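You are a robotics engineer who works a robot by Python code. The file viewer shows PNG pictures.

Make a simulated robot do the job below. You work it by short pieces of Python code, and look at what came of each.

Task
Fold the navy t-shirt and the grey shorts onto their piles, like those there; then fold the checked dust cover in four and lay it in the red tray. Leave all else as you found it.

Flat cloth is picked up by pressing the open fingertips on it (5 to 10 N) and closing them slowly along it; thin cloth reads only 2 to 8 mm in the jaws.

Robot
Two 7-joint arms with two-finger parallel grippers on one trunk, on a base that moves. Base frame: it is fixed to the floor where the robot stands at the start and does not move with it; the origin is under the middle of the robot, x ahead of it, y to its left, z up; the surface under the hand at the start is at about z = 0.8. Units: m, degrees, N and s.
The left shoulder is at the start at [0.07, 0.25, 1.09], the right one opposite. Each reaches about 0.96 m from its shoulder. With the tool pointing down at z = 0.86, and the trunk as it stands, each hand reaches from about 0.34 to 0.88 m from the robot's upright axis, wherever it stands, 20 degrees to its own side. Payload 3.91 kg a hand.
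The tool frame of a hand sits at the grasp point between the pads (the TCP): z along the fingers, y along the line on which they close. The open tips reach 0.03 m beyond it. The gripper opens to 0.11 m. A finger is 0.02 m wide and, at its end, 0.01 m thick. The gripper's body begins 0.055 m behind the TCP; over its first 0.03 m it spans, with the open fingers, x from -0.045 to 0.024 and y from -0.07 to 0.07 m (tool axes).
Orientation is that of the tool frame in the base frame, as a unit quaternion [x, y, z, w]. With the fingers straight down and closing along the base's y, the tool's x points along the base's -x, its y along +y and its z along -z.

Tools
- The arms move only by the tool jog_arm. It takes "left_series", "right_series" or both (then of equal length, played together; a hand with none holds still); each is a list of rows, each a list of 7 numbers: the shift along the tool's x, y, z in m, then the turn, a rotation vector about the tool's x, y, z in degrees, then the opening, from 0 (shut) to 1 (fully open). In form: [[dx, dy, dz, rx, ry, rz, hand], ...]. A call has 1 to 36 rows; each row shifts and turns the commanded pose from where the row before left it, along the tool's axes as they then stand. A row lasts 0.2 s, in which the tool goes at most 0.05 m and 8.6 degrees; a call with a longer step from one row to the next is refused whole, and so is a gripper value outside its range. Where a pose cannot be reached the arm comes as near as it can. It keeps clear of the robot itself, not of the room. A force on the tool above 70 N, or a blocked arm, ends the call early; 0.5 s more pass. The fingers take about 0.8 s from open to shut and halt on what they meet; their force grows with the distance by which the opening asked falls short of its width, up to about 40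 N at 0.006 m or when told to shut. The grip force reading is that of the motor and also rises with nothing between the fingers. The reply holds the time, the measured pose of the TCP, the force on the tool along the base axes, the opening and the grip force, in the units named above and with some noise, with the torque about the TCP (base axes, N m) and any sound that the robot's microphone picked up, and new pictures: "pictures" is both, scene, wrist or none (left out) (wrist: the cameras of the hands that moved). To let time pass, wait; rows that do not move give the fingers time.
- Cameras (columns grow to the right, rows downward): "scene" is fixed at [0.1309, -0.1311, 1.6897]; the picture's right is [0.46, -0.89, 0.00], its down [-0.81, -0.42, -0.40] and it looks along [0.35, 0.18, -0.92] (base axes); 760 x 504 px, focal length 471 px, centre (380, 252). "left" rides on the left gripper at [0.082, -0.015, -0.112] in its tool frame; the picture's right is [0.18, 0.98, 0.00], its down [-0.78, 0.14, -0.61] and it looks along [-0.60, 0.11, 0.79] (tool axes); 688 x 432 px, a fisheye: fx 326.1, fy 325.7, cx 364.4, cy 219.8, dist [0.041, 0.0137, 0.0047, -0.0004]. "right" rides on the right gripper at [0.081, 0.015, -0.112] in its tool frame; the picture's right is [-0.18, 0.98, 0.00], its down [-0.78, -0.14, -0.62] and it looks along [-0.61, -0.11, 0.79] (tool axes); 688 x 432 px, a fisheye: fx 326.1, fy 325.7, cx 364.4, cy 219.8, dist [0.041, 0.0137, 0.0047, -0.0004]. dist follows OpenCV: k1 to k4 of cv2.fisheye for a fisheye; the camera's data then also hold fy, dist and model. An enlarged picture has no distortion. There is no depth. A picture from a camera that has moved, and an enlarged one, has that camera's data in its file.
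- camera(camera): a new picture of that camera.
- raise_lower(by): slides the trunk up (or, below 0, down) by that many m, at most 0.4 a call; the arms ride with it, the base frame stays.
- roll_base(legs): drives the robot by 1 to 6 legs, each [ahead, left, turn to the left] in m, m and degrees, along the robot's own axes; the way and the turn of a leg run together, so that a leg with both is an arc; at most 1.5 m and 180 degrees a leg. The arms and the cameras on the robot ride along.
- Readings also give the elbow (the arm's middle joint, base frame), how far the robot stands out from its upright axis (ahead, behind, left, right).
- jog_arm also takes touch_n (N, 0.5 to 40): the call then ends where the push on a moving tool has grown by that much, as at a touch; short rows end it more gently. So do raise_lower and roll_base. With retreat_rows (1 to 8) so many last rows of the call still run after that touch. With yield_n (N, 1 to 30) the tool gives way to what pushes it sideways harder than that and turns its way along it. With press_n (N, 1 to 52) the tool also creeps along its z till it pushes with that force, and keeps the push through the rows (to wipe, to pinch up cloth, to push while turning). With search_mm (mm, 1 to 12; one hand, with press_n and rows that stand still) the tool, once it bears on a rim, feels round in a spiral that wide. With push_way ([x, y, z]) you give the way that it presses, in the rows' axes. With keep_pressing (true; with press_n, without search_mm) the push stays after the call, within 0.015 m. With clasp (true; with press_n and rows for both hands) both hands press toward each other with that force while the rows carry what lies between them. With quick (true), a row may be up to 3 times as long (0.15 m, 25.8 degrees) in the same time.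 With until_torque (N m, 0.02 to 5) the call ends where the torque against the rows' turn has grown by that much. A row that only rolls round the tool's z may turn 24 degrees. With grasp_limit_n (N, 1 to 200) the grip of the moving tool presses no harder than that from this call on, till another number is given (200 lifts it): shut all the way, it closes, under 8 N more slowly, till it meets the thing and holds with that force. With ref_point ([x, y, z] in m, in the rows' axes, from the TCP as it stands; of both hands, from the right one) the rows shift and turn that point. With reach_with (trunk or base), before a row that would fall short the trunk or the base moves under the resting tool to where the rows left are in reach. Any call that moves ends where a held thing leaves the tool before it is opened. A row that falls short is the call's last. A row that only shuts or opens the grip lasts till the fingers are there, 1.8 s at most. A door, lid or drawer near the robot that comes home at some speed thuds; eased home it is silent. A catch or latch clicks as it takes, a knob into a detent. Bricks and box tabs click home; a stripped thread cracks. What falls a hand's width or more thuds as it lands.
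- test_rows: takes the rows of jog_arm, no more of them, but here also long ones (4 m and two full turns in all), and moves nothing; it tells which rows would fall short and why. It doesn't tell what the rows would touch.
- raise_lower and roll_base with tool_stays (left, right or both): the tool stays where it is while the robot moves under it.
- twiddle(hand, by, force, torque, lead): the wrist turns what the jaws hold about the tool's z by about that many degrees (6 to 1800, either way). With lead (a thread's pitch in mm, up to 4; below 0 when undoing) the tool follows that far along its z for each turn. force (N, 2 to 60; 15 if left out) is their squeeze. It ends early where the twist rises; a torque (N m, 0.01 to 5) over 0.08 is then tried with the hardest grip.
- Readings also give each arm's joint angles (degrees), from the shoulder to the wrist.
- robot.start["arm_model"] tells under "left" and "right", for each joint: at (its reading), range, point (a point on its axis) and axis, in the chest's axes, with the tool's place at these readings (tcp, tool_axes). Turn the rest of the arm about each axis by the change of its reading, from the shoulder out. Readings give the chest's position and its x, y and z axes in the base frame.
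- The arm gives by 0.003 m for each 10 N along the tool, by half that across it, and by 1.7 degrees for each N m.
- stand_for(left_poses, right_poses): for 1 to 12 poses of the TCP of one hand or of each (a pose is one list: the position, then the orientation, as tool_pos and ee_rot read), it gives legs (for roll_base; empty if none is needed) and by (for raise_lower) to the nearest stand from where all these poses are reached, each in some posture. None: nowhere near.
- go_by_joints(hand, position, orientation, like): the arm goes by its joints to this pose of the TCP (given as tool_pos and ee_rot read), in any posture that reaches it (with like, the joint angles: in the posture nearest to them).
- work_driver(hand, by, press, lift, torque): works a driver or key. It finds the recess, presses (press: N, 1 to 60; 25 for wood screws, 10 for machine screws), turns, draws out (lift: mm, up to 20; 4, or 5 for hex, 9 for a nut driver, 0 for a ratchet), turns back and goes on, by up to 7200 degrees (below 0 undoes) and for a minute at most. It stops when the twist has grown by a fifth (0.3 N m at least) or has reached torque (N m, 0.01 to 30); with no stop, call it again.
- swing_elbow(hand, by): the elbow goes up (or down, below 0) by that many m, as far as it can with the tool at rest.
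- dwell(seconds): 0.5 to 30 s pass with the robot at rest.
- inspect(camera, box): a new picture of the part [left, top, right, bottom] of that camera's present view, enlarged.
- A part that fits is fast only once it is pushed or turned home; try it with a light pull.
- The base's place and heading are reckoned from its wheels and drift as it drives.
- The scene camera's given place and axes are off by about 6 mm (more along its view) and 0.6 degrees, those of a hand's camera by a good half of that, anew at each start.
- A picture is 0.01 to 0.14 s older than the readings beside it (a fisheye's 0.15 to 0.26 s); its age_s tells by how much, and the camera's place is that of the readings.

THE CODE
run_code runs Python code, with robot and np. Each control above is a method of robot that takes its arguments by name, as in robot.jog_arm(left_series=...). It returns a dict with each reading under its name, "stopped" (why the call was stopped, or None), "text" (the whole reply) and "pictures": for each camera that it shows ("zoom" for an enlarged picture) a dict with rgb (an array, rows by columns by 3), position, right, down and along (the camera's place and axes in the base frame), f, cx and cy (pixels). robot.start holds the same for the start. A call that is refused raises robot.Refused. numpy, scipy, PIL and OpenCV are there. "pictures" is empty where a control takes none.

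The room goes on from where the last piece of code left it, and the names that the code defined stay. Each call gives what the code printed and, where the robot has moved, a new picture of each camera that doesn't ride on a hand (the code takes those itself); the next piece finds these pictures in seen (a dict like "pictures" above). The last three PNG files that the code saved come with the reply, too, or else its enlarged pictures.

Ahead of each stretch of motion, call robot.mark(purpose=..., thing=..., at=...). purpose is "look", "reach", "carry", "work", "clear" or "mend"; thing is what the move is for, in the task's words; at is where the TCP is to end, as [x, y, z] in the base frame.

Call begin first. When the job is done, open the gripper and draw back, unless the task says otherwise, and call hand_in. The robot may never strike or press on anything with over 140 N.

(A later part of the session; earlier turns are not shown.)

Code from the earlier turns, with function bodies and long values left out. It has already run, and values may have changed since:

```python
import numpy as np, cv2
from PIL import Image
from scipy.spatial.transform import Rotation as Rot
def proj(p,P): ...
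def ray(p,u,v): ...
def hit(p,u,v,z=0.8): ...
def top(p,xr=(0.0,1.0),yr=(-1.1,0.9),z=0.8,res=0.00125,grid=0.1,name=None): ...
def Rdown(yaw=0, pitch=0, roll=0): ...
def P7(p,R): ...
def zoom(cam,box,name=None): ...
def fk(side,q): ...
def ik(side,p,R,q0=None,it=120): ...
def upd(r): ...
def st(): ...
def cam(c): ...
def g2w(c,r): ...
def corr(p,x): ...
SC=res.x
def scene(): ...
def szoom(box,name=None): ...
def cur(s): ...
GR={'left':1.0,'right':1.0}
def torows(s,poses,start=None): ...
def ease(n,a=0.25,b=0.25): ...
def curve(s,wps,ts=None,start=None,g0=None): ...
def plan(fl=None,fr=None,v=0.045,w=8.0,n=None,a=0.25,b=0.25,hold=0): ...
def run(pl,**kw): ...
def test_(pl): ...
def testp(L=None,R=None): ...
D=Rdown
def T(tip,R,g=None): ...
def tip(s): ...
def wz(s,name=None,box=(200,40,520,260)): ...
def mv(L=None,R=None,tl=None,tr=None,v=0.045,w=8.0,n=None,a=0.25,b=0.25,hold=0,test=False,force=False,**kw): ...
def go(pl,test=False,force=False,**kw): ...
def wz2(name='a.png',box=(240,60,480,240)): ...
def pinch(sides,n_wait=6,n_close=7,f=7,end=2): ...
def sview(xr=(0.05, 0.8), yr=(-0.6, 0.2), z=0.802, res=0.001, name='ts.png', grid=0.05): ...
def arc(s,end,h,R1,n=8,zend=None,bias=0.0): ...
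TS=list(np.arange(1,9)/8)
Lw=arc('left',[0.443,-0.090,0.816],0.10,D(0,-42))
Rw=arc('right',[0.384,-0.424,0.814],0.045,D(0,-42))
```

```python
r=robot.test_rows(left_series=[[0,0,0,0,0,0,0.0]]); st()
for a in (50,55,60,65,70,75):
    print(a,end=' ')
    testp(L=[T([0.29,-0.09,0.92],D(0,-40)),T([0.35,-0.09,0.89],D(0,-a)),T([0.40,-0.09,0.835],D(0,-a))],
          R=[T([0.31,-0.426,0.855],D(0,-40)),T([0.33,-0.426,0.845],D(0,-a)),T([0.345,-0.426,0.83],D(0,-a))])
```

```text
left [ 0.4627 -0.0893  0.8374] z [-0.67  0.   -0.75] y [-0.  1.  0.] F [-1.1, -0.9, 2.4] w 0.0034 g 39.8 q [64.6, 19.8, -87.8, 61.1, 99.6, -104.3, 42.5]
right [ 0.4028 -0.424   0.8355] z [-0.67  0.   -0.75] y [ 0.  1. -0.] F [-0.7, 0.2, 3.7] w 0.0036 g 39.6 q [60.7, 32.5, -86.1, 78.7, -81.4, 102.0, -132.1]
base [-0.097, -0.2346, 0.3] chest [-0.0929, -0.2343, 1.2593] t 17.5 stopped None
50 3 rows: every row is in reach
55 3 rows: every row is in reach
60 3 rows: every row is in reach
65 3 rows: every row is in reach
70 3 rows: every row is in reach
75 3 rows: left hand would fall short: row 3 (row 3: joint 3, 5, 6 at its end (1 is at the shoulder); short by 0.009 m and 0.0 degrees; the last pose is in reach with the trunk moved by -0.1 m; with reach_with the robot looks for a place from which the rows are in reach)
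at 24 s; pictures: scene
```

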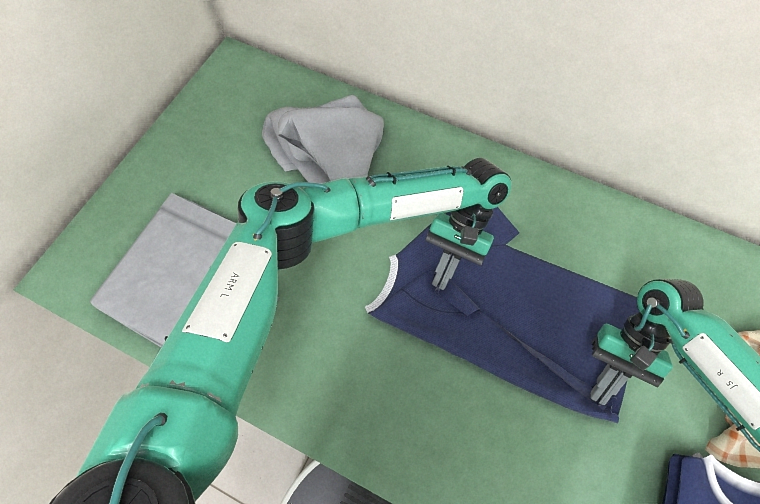

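```python
Lw=[T([0.415,-0.090,0.870],D(0,-47)),T([0.355,-0.092,0.915],D(0,-54)),T([0.295,-0.094,0.922],D(0,-60))]
Rw=[T([0.368,-0.425,0.838],D(0,-47)),T([0.340,-0.426,0.852],D(0,-54)),T([0.312,-0.427,0.853],D(0,-60))]
robot.mark(purpose='mend',thing='navy t-shirt',at=[float(a) for a in Lw[-1][0]])
mv(L=Lw,R=Rw,tl=[1/3,2/3,1],tr=[1/3,2/3,1],v=0.03); st()
a,b=wz2(box=(140,0,580,260)); _=sview(res=0.0008)
```

```text
["left joints allow a turn about the tool's z of: [240.0, -140.0]", "right joints allow a turn about the tool's z of: [320.0, -40.0]"]
left [ 0.3208 -0.0939  0.9369] z [-0.87  0.   -0.5 ] y [-0.  1.  0.] F [-0.3, -0.2, -0.3] w 0.0034 g 39.9 q [71.7, 31.3, -97.7, 91.0, 125.7, -103.8, 61.4]
right [ 0.3381 -0.4273  0.8669] z [-0.86 -0.   -0.5 ] y [-0.  1. -0.] F [0.2, 0.1, -0.5] w 0.0034 g 39.8 q [66.3, 34.4, -98.6, 83.2, -61.7, 105.0, -129.2]
base [-0.097, -0.2346, 0.3] chest [-0.0922, -0.2339, 1.258] t 27.4 stopped None
at 30 s; pictures: scene, a.png, ts.png
```

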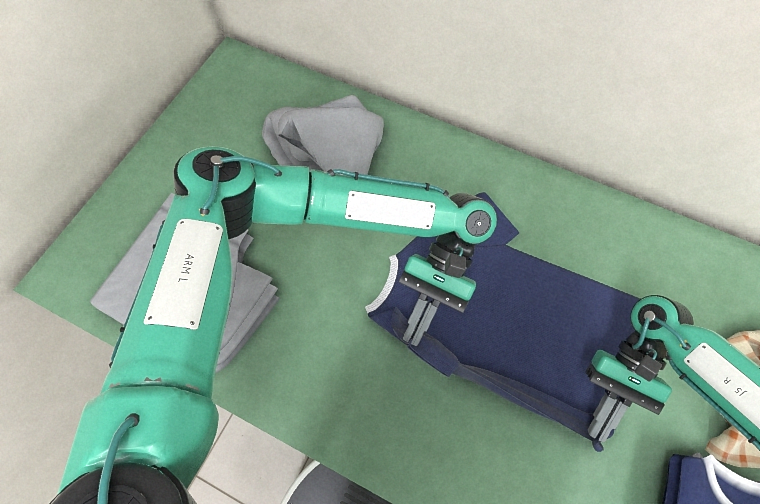

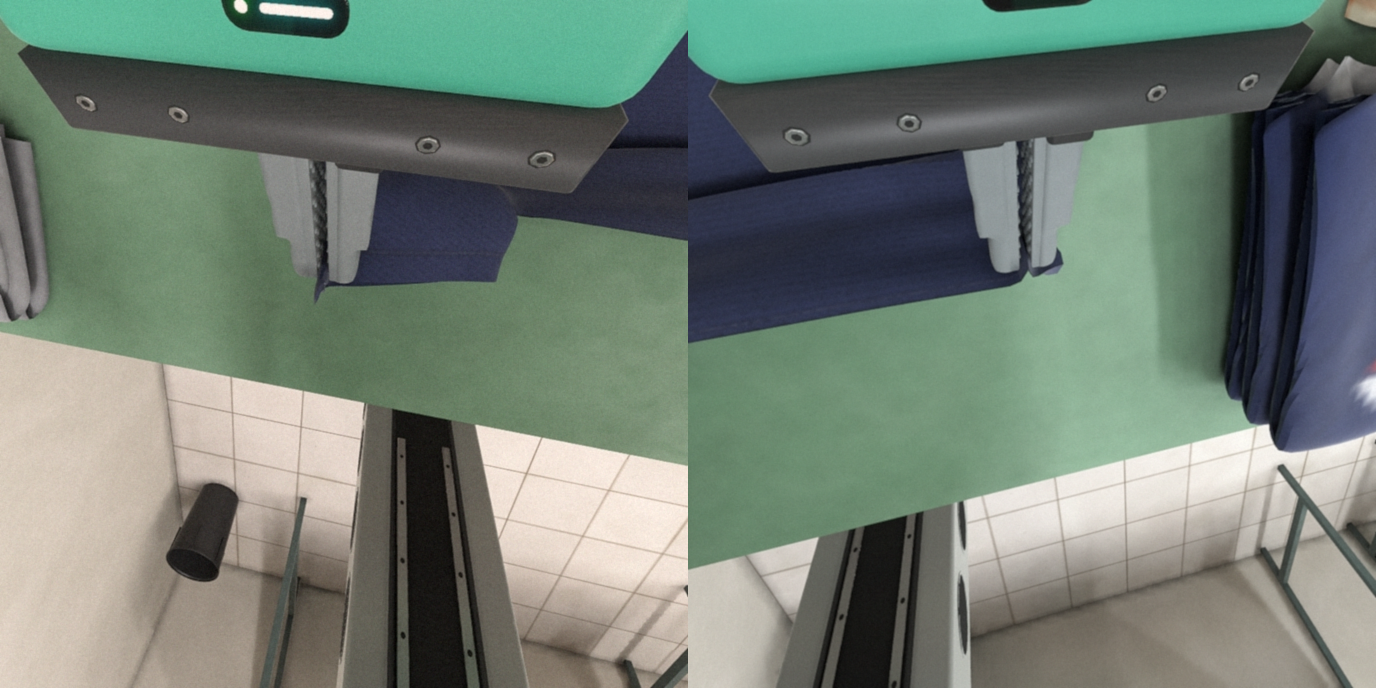

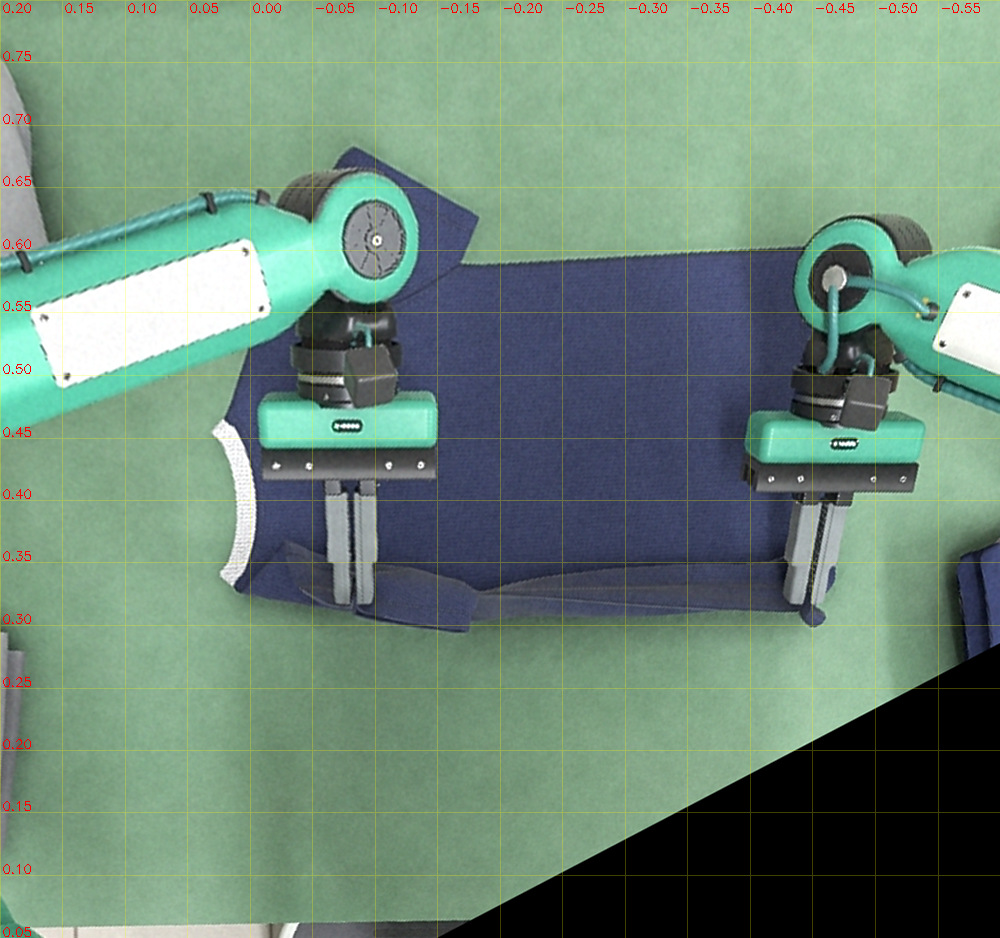

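```python
Lw=[T([0.24,-0.096,0.905],D(0,-55)),T([0.205,-0.097,0.875],D(0,-50))]
Rw=[T([0.290,-0.429,0.845],D(0,-55)),T([0.272,-0.430,0.828],D(0,-50))]
robot.mark(purpose='mend',thing='navy t-shirt',at=[float(a) for a in Lw[-1][0]])
mv(L=Lw,R=Rw,tl=[.5,1],tr=[.5,1],v=0.03); st()
a,b=wz2(box=(140,0,580,260)); _=sview(res=0.0008)
```

```text
["left joints allow a turn about the tool's z of: [240.0, -130.0]", "right joints allow a turn about the tool's z of: [310.0, -50.0]"]
left [ 0.228  -0.0969  0.8942] z [-0.76 -0.   -0.64] y [ 0.  1. -0.] F [0.2, -0.2, -0.2] w 0.0034 g 40.1 q [68.2, 36.8, -101.4, 109.2, 112.7, -88.6, 69.2]
right [ 0.2955 -0.4299  0.8482] z [-0.77  0.   -0.64] y [0. 1. 0.] F [0.2, 0.2, -0.2] w 0.0034 g 39.9 q [64.9, 40.0, -99.2, 95.8, -70.3, 94.7, -124.6]
base [-0.0969, -0.2346, 0.3] chest [-0.0926, -0.2338, 1.2582] t 31.3 stopped None
at 31 s; pictures: scene, a.png, ts.png
```

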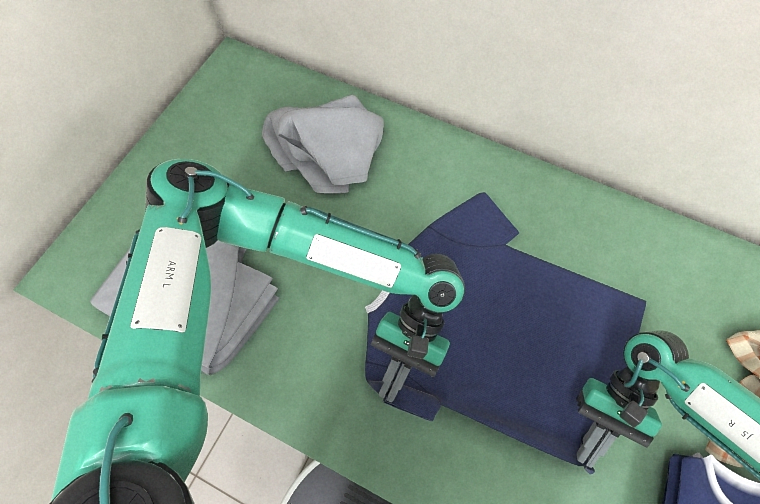

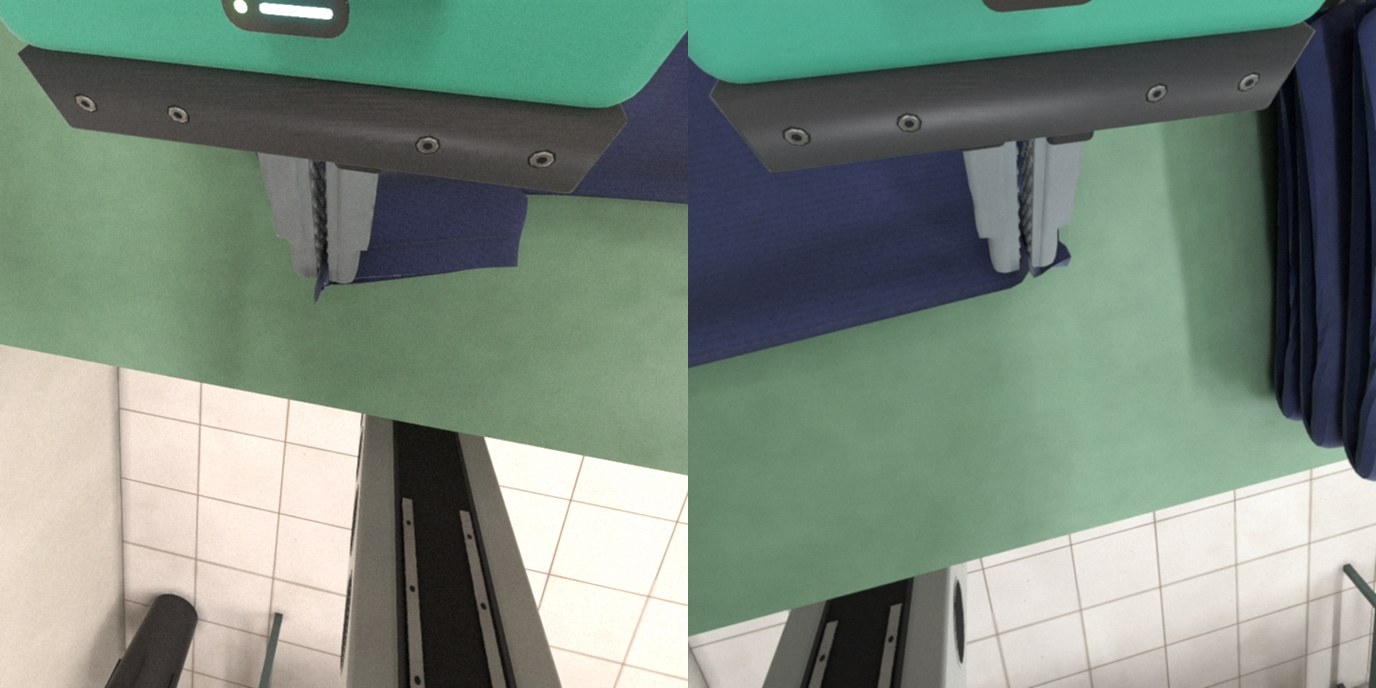

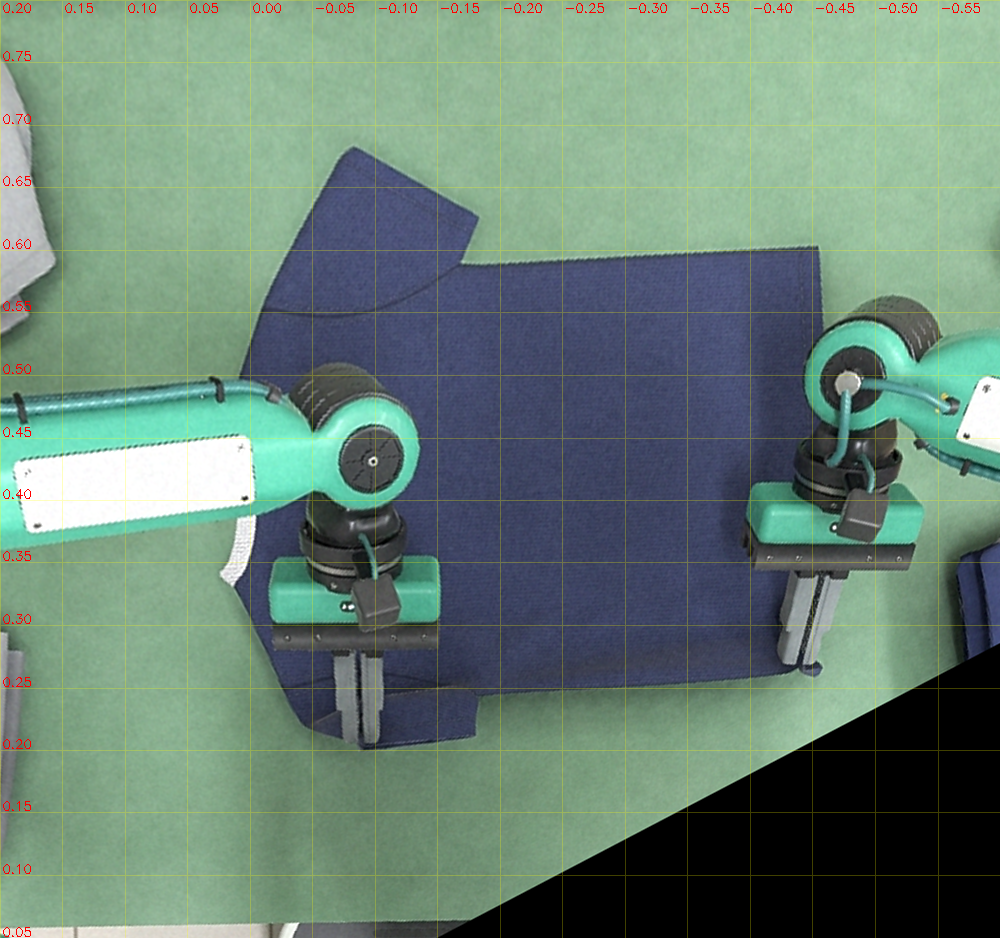

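```python
Lw=[T([0.245,-0.100,0.915],D(0,-55)),T([0.305,-0.102,0.915],D(0,-62)),T([0.365,-0.102,0.872],D(0,-67)),T([0.392,-0.102,0.832],D(0,-68))]
Rw=[T([0.288,-0.426,0.843],D(0,-55)),T([0.310,-0.422,0.846],D(0,-62)),T([0.330,-0.420,0.838],D(0,-67)),T([0.342,-0.419,0.830],D(0,-68))]
robot.mark(purpose='work',thing='navy t-shirt',at=[float(a) for a in Lw[-1][0]])
mv(L=Lw,R=Rw,tl=[.25,.5,.78,1],tr=[.25,.5,.78,1],v=0.03); st()
a,b=wz2(box=(140,0,580,260)); _=sview(res=0.0008)
```

```text
["left joints allow a turn about the tool's z of: [200.0, -150.0]", "right joints allow a turn about the tool's z of: [320.0, -30.0]"]
left [ 0.4201 -0.1024  0.8423] z [-0.93  0.   -0.37] y [0. 1. 0.] F [-0.3, 0.1, -0.1] w 0.0034 g 40.2 q [68.4, 12.1, -108.2, 48.2, 128.8, -114.8, 37.2]
right [ 0.3696 -0.4195  0.8407] z [-0.93 -0.   -0.37] y [-0.  1.  0.] F [0.2, 0.1, -0.2] w 0.0034 g 39.7 q [68.0, 25.5, -107.4, 66.6, -53.3, 109.4, -138.7]
base [-0.097, -0.2346, 0.3] chest [-0.0916, -0.2344, 1.2578] t 34.3 stopped None
at 37 s; pictures: scene, a.png, ts.png
```

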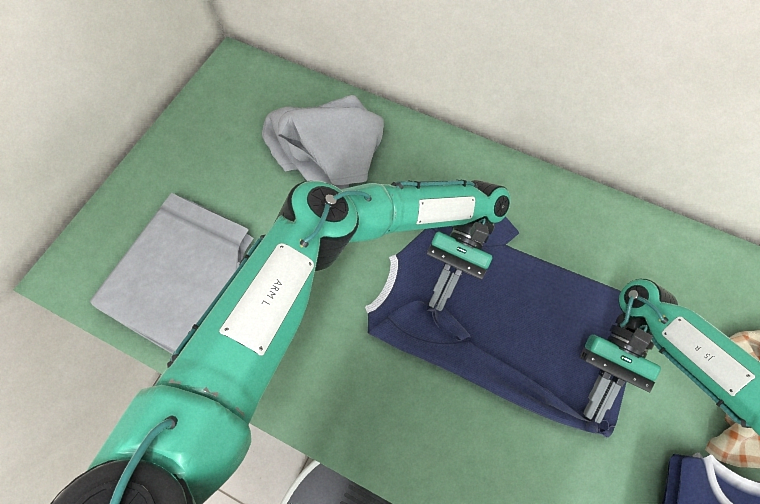

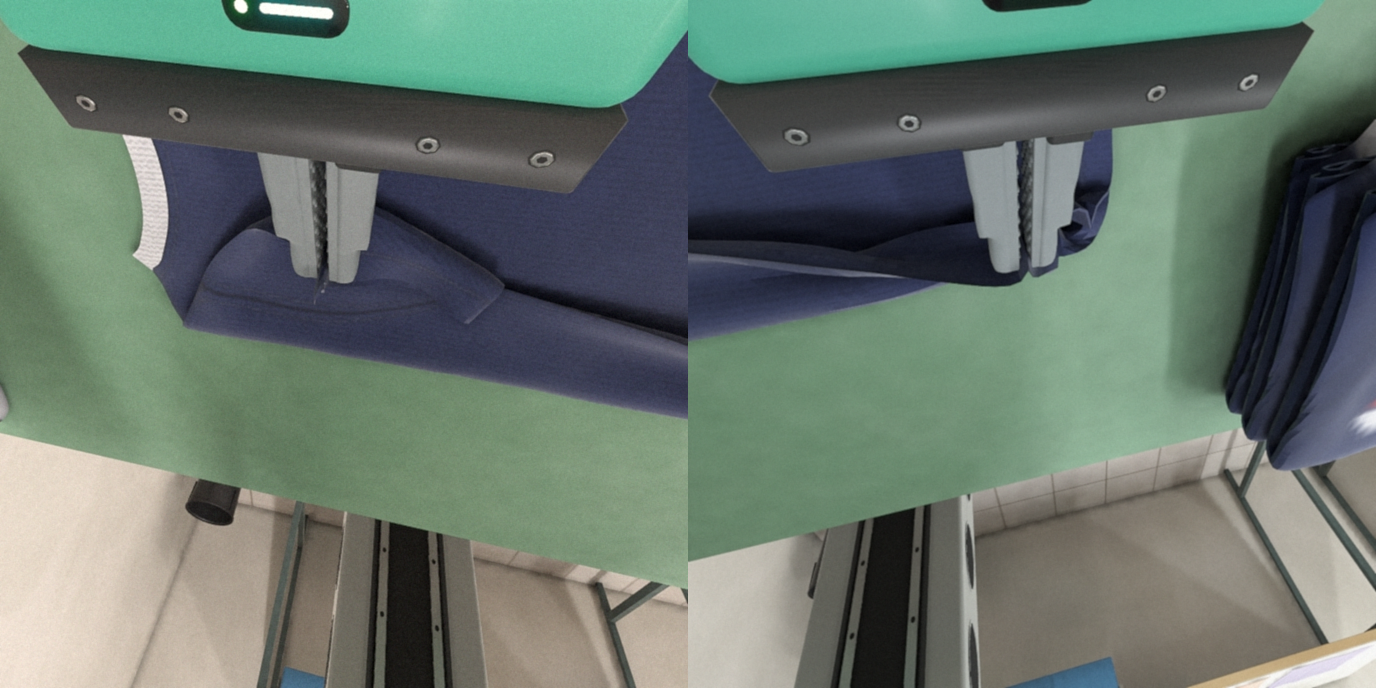

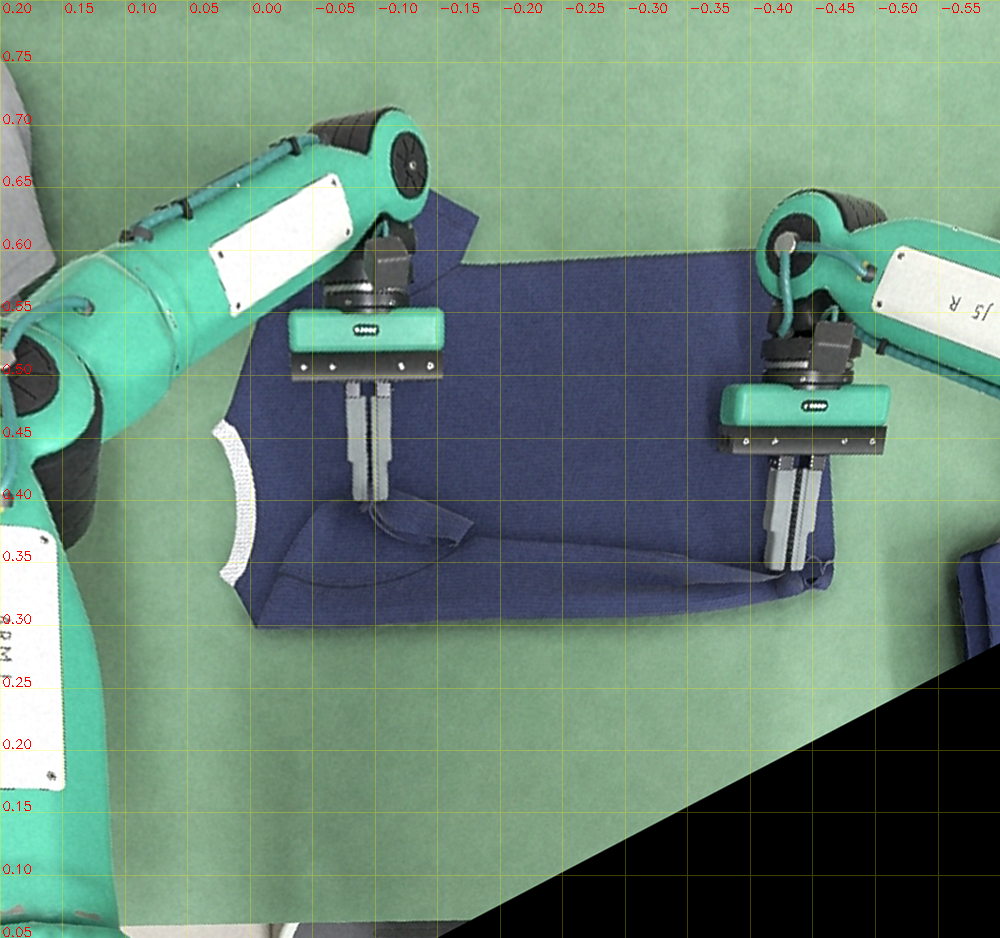

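```python
robot.mark(purpose='clear',thing='navy t-shirt',at=[0.52,-0.09,0.95])
pl={}
for s,yaw in(('left',-90),('right',90)):
    p=tip(s); R0=cur(s)[1]
    pre=[T(p+[0.006,0,0],R0,0.0),T(p+[0.018,0,0.0],R0,0.22),T(p+[0.036,0,0.004],R0*Rot.from_euler('y',0),0.3)]
    rows=torows(s,pre)
    f=curve(s,[T(p+[0.075,0,0.05],D(0,-50),0.3),T([0.53,p[1],0.93],D(yaw*0.35,-15),0.3)],start=pre[-1][:2],g0=0.3)
    pl[s]=(rows,f)
q=plan(pl['left'][1],pl['right'][1],a=0)
q={s+'_series':pl[s][0]+q[s+'_series'] for s in pl}
go(q); st()
_=sview(res=0.0008); a,b=wz2(box=(140,0,580,260))
```

```text
["left joints allow a turn about the tool's z of: [190.0, -160.0]", "right joints allow a turn about the tool's z of: [340.0, -10.0]"]
left [ 0.5369 -0.1057  0.9593] z [-0.22  0.14 -0.97] y [0.52 0.85 0.  ] F [-0.5, 0.1, -0.3] w 0.033 g 0.0 q [98.5, 17.2, -122.1, 76.2, 111.6, -77.8, 19.3]
right [ 0.537  -0.4156  0.9581] z [-0.22 -0.14 -0.97] y [-0.53  0.85 -0.  ] F [-0.4, 0.4, -0.9] w 0.0328 g 0.0 q [88.0, 29.0, -103.9, 80.0, -84.4, 89.1, -160.8]
base [-0.097, -0.2346, 0.3] chest [-0.0915, -0.2342, 1.2573] t 40.7 stopped None
at 41 s; pictures: scene, ts.png, a.png
```

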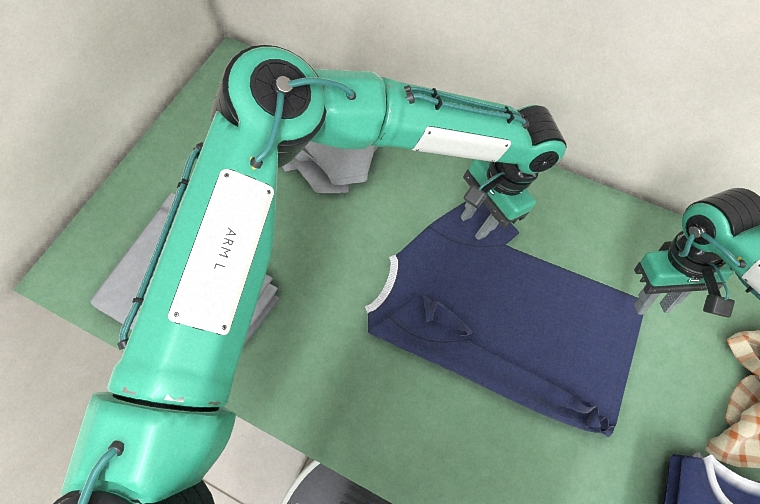

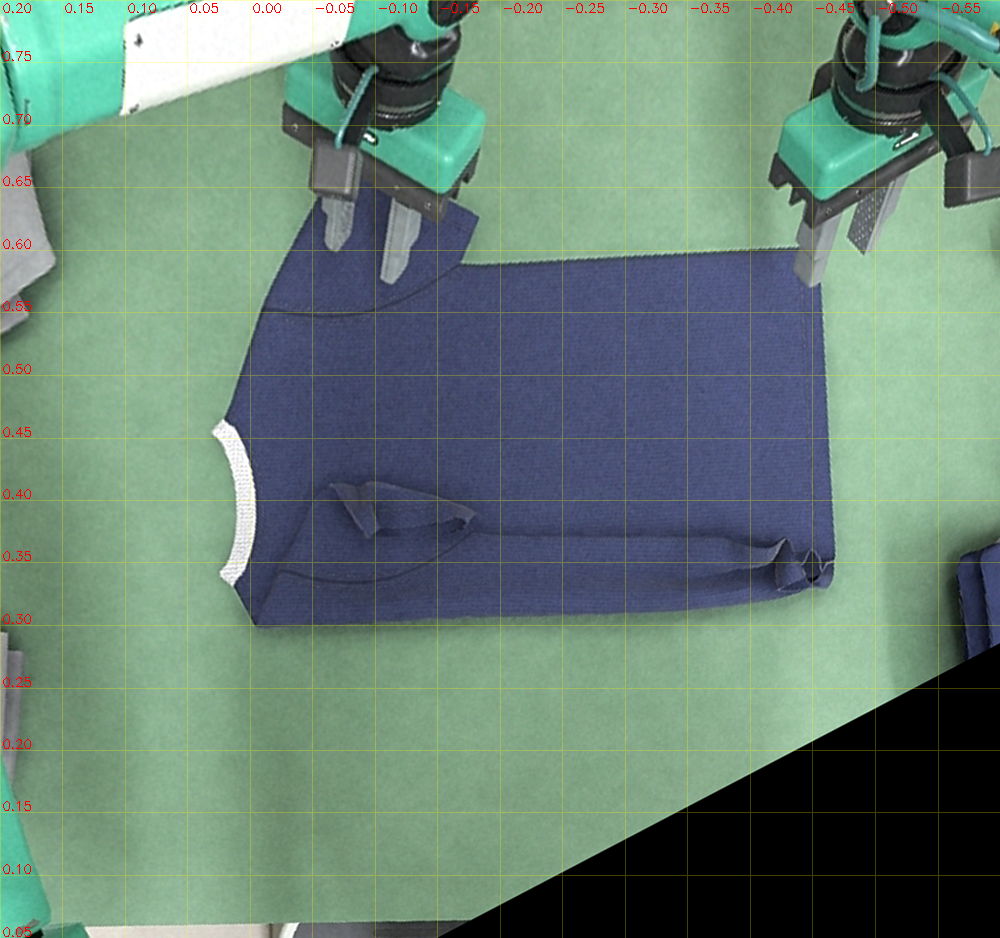

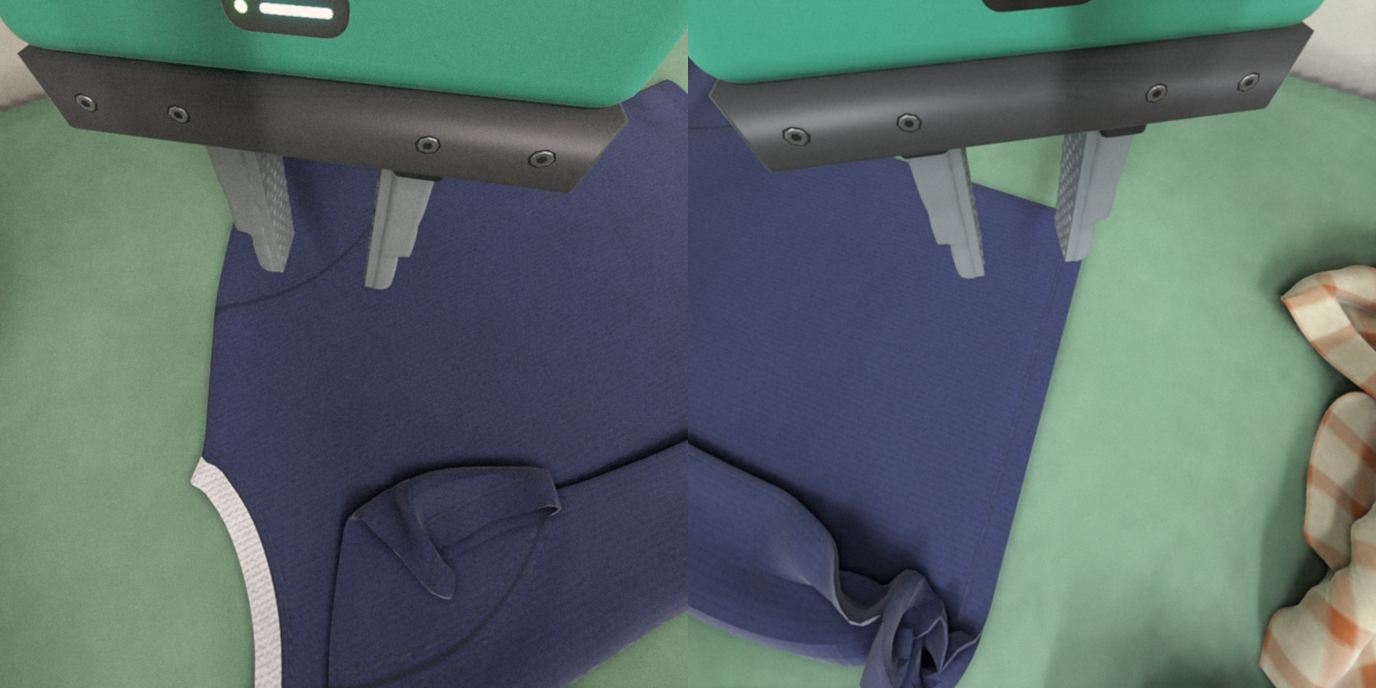

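```python
pa=zoom('right',[250,0,370,90]); 
pb=szoom([560,385,630,450])
Image.fromarray(pa['rgb'][::-1,::-1]).save('a.png'); Image.fromarray(pb['rgb']).save('b.png')
i1=top(pa,xr=(0.29,0.41),yr=(-0.49,-0.37),z=0.815,res=0.0002,grid=0.02); i2=top(pb,xr=(0.29,0.41),yr=(-0.49,-0.37),z=0.815,res=0.0002,grid=0.02)
def br(im,g=0.6): return (255*(im/255.)**g).astype(np.uint8)
Image.fromarray(br(np.hstack([i1,i2]),0.7)).save('c.png')
```

```text
at 41 s; pictures: a.png, b.png, c.png
```

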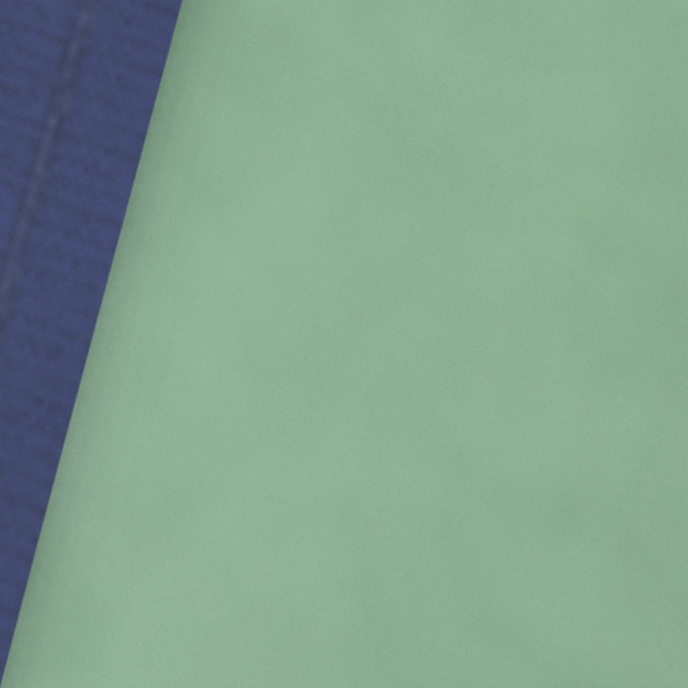

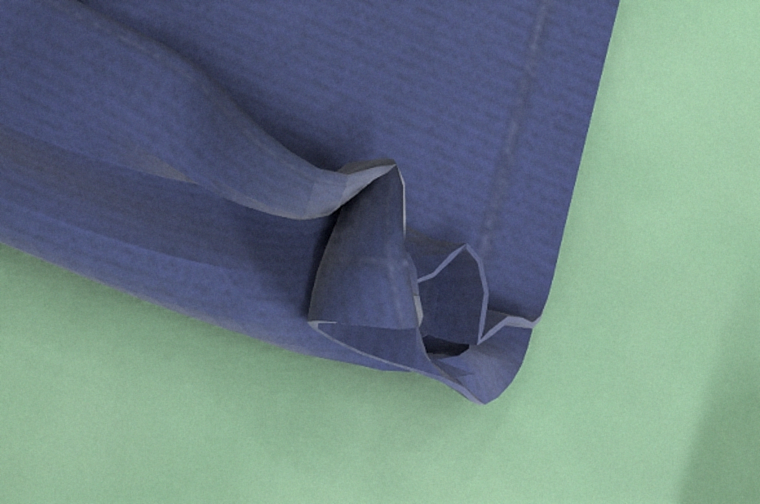

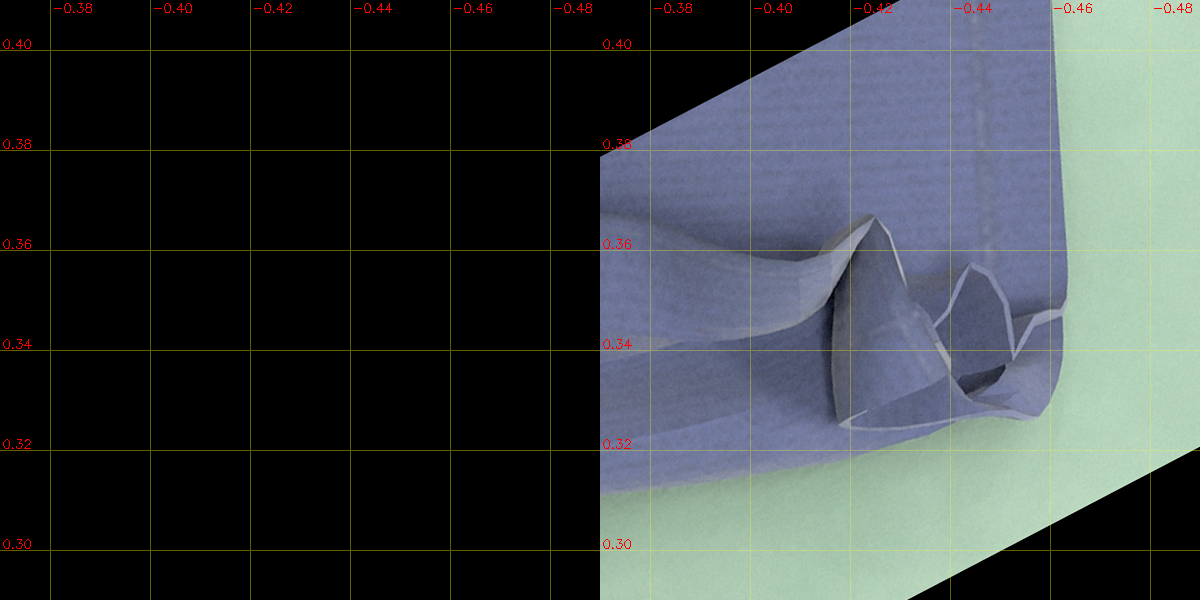

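```python
def zat(c,P,half=60,name=None):
    p0=cam(c); 
    if c=='scene': p0=corr(p0,SC)
    H,Wd=p0['rgb'].shape[:2]; u,v=proj(p0,np.array(P,float))
    ou=max(0,-u,u-Wd); ov=max(0,-v,v-H)
    u=np.clip(u,1,Wd-1); v=np.clip(v,1,H-1)
    if c=='scene':
        box=[max(0,u-half),max(0,v-half*0.66),min(Wd,u+half),min(H,v+half*0.66)]
        return szoom(box,name)
    h=half+max(ou,ov)
    hu=min(h,max(6,u),max(6,Wd-u)); hv=min(h,max(6,v),max(6,H-v))
    box=[max(0,u-hu),max(0,v-hv),min(Wd,u+hu),min(H,v+hv)]
    return zoom(c,box,name)
pa=zat('right',[0.34,-0.435,0.815],half=45)
ims=[]
for z in(0.815,0.835):
    i1=top(pa,xr=(0.29,0.40),yr=(-0.48,-0.37),z=z,res=0.0002,grid=0.02); i2=top(pb,xr=(0.29,0.40),yr=(-0.48,-0.37),z=z,res=0.0002,grid=0.02)
    ims.append(np.hstack([i1,i2]))
Image.fromarray(br(np.vstack(ims),0.7)).save('c.png')
Image.fromarray(br(pa['rgb'],0.7)).save('a.png')
```

```text
at 41 s; pictures: c.png, a.png
```

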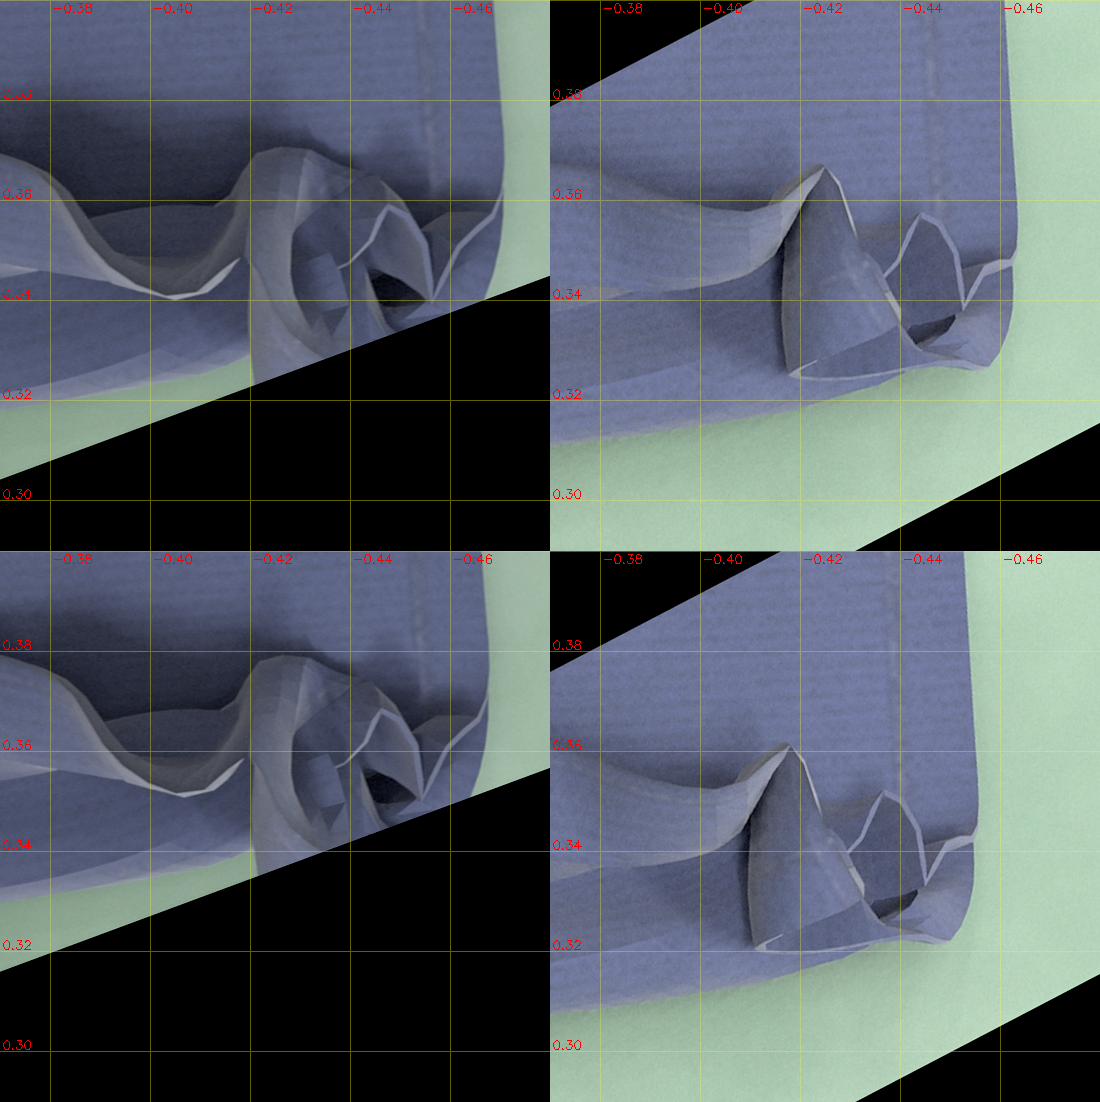

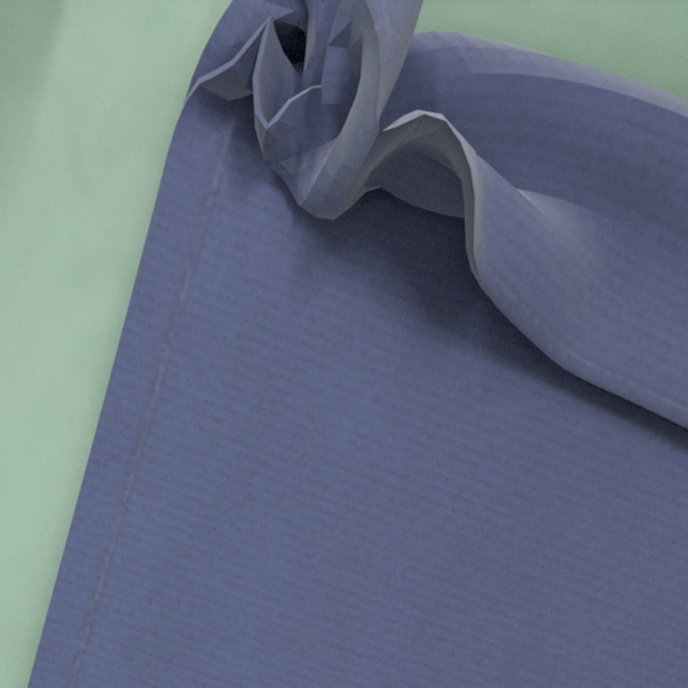

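```python
def Dt(yaw,ax=0,ay=0):
    # yawed hand; fingers lean toward +x by ax, toward +y by ay (degrees)
    return Rot.from_rotvec(np.radians([ay,-ax,0]))*Rdown(yaw)
Lw=[T([0.60,-0.10,0.90],D(-60,-5),0.28),T([0.652,-0.099,0.845],D(-88),0.28),T([0.658,-0.099,0.812],D(-88),0.28)]
Rw=[T([0.55,-0.43,0.91],D(-25,-5),0.28),T([0.58,-0.44,0.845],D(-80),0.28),T([0.583,-0.440,0.812],D(-88),0.28)]
ok=mv(L=Lw,R=Rw,tl=[.45,.85,1],tr=[.45,.85,1],a=0.15,test=True)
if ok:
    robot.mark(purpose='reach',thing='navy t-shirt',at=[0.658,-0.099,0.835])
    mv(L=Lw,R=Rw,tl=[.45,.85,1],tr=[.45,.85,1],a=0.15); st(); a,b=wz2()
```

```text
25 rows: every row is in reach
["left joints allow a turn about the tool's z of: [110.0, -230.0]", "right joints allow a turn about the tool's z of: [220.0, -120.0]"]
left [ 0.658  -0.0988  0.8432] z [-0. -0. -1.] y [ 1.    0.03 -0.  ] F [-0.6, 0.0, 0.0] w 0.0319 g 0.1 q [80.9, 10.0, -114.8, 44.9, 102.8, -64.9, -54.6]
right [ 0.5829 -0.4397  0.8418] z [-0.01 -0.   -1.  ] y [ 1.    0.03 -0.01] F [0.6, -0.3, 2.5] w 0.0316 g 0.1 q [78.4, 30.1, -105.4, 72.3, -93.6, 66.9, -47.2]
base [-0.097, -0.2346, 0.3] chest [-0.0912, -0.2344, 1.2588] t 46.8 stopped None
at 47 s; pictures: scene, a.png
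```

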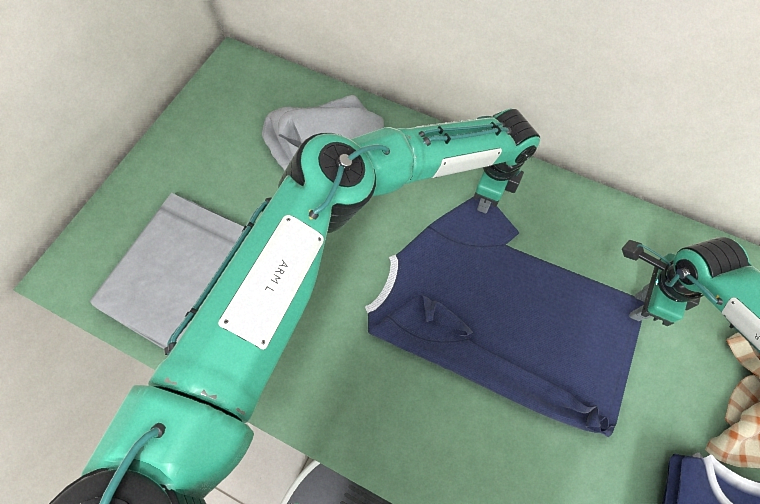

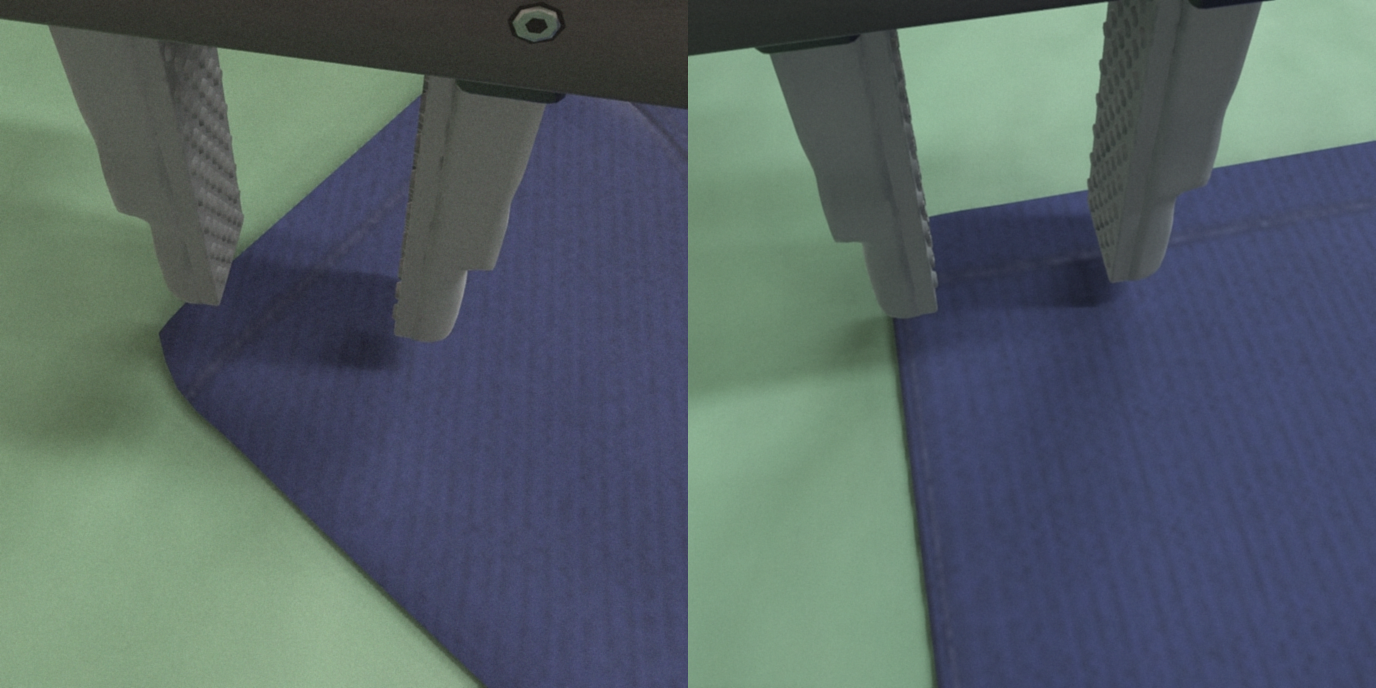

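```python
r=pinch(['left','right'],n_close=6,f=8); st()
a,b=wz2(); _=sview(res=0.0008)
```

```text
["left joints allow a turn about the tool's z of: [110.0, -230.0]", "right joints allow a turn about the tool's z of: [220.0, -120.0]"]
left [ 0.6586 -0.0992  0.8286] z [ 0.01 -0.   -1.  ] y [1.   0.04 0.01] F [-0.8, 1.0, 7.7] w 0.0017 g 40.0 q [79.0, 9.0, -114.1, 42.2, 102.0, -64.2, -55.5]
right [ 0.5824 -0.4393  0.8318] z [-0.01  0.   -1.  ] y [ 1.    0.03 -0.01] F [-0.4, 0.3, 8.3] w 0.0036 g 7.5 q [77.3, 29.5, -105.3, 70.8, -93.6, 66.1, -48.0]
base [-0.097, -0.2346, 0.3] chest [-0.0932, -0.234, 1.2591] t 54.7 stopped None
at 55 s; pictures: scene, a.png, ts.png
```

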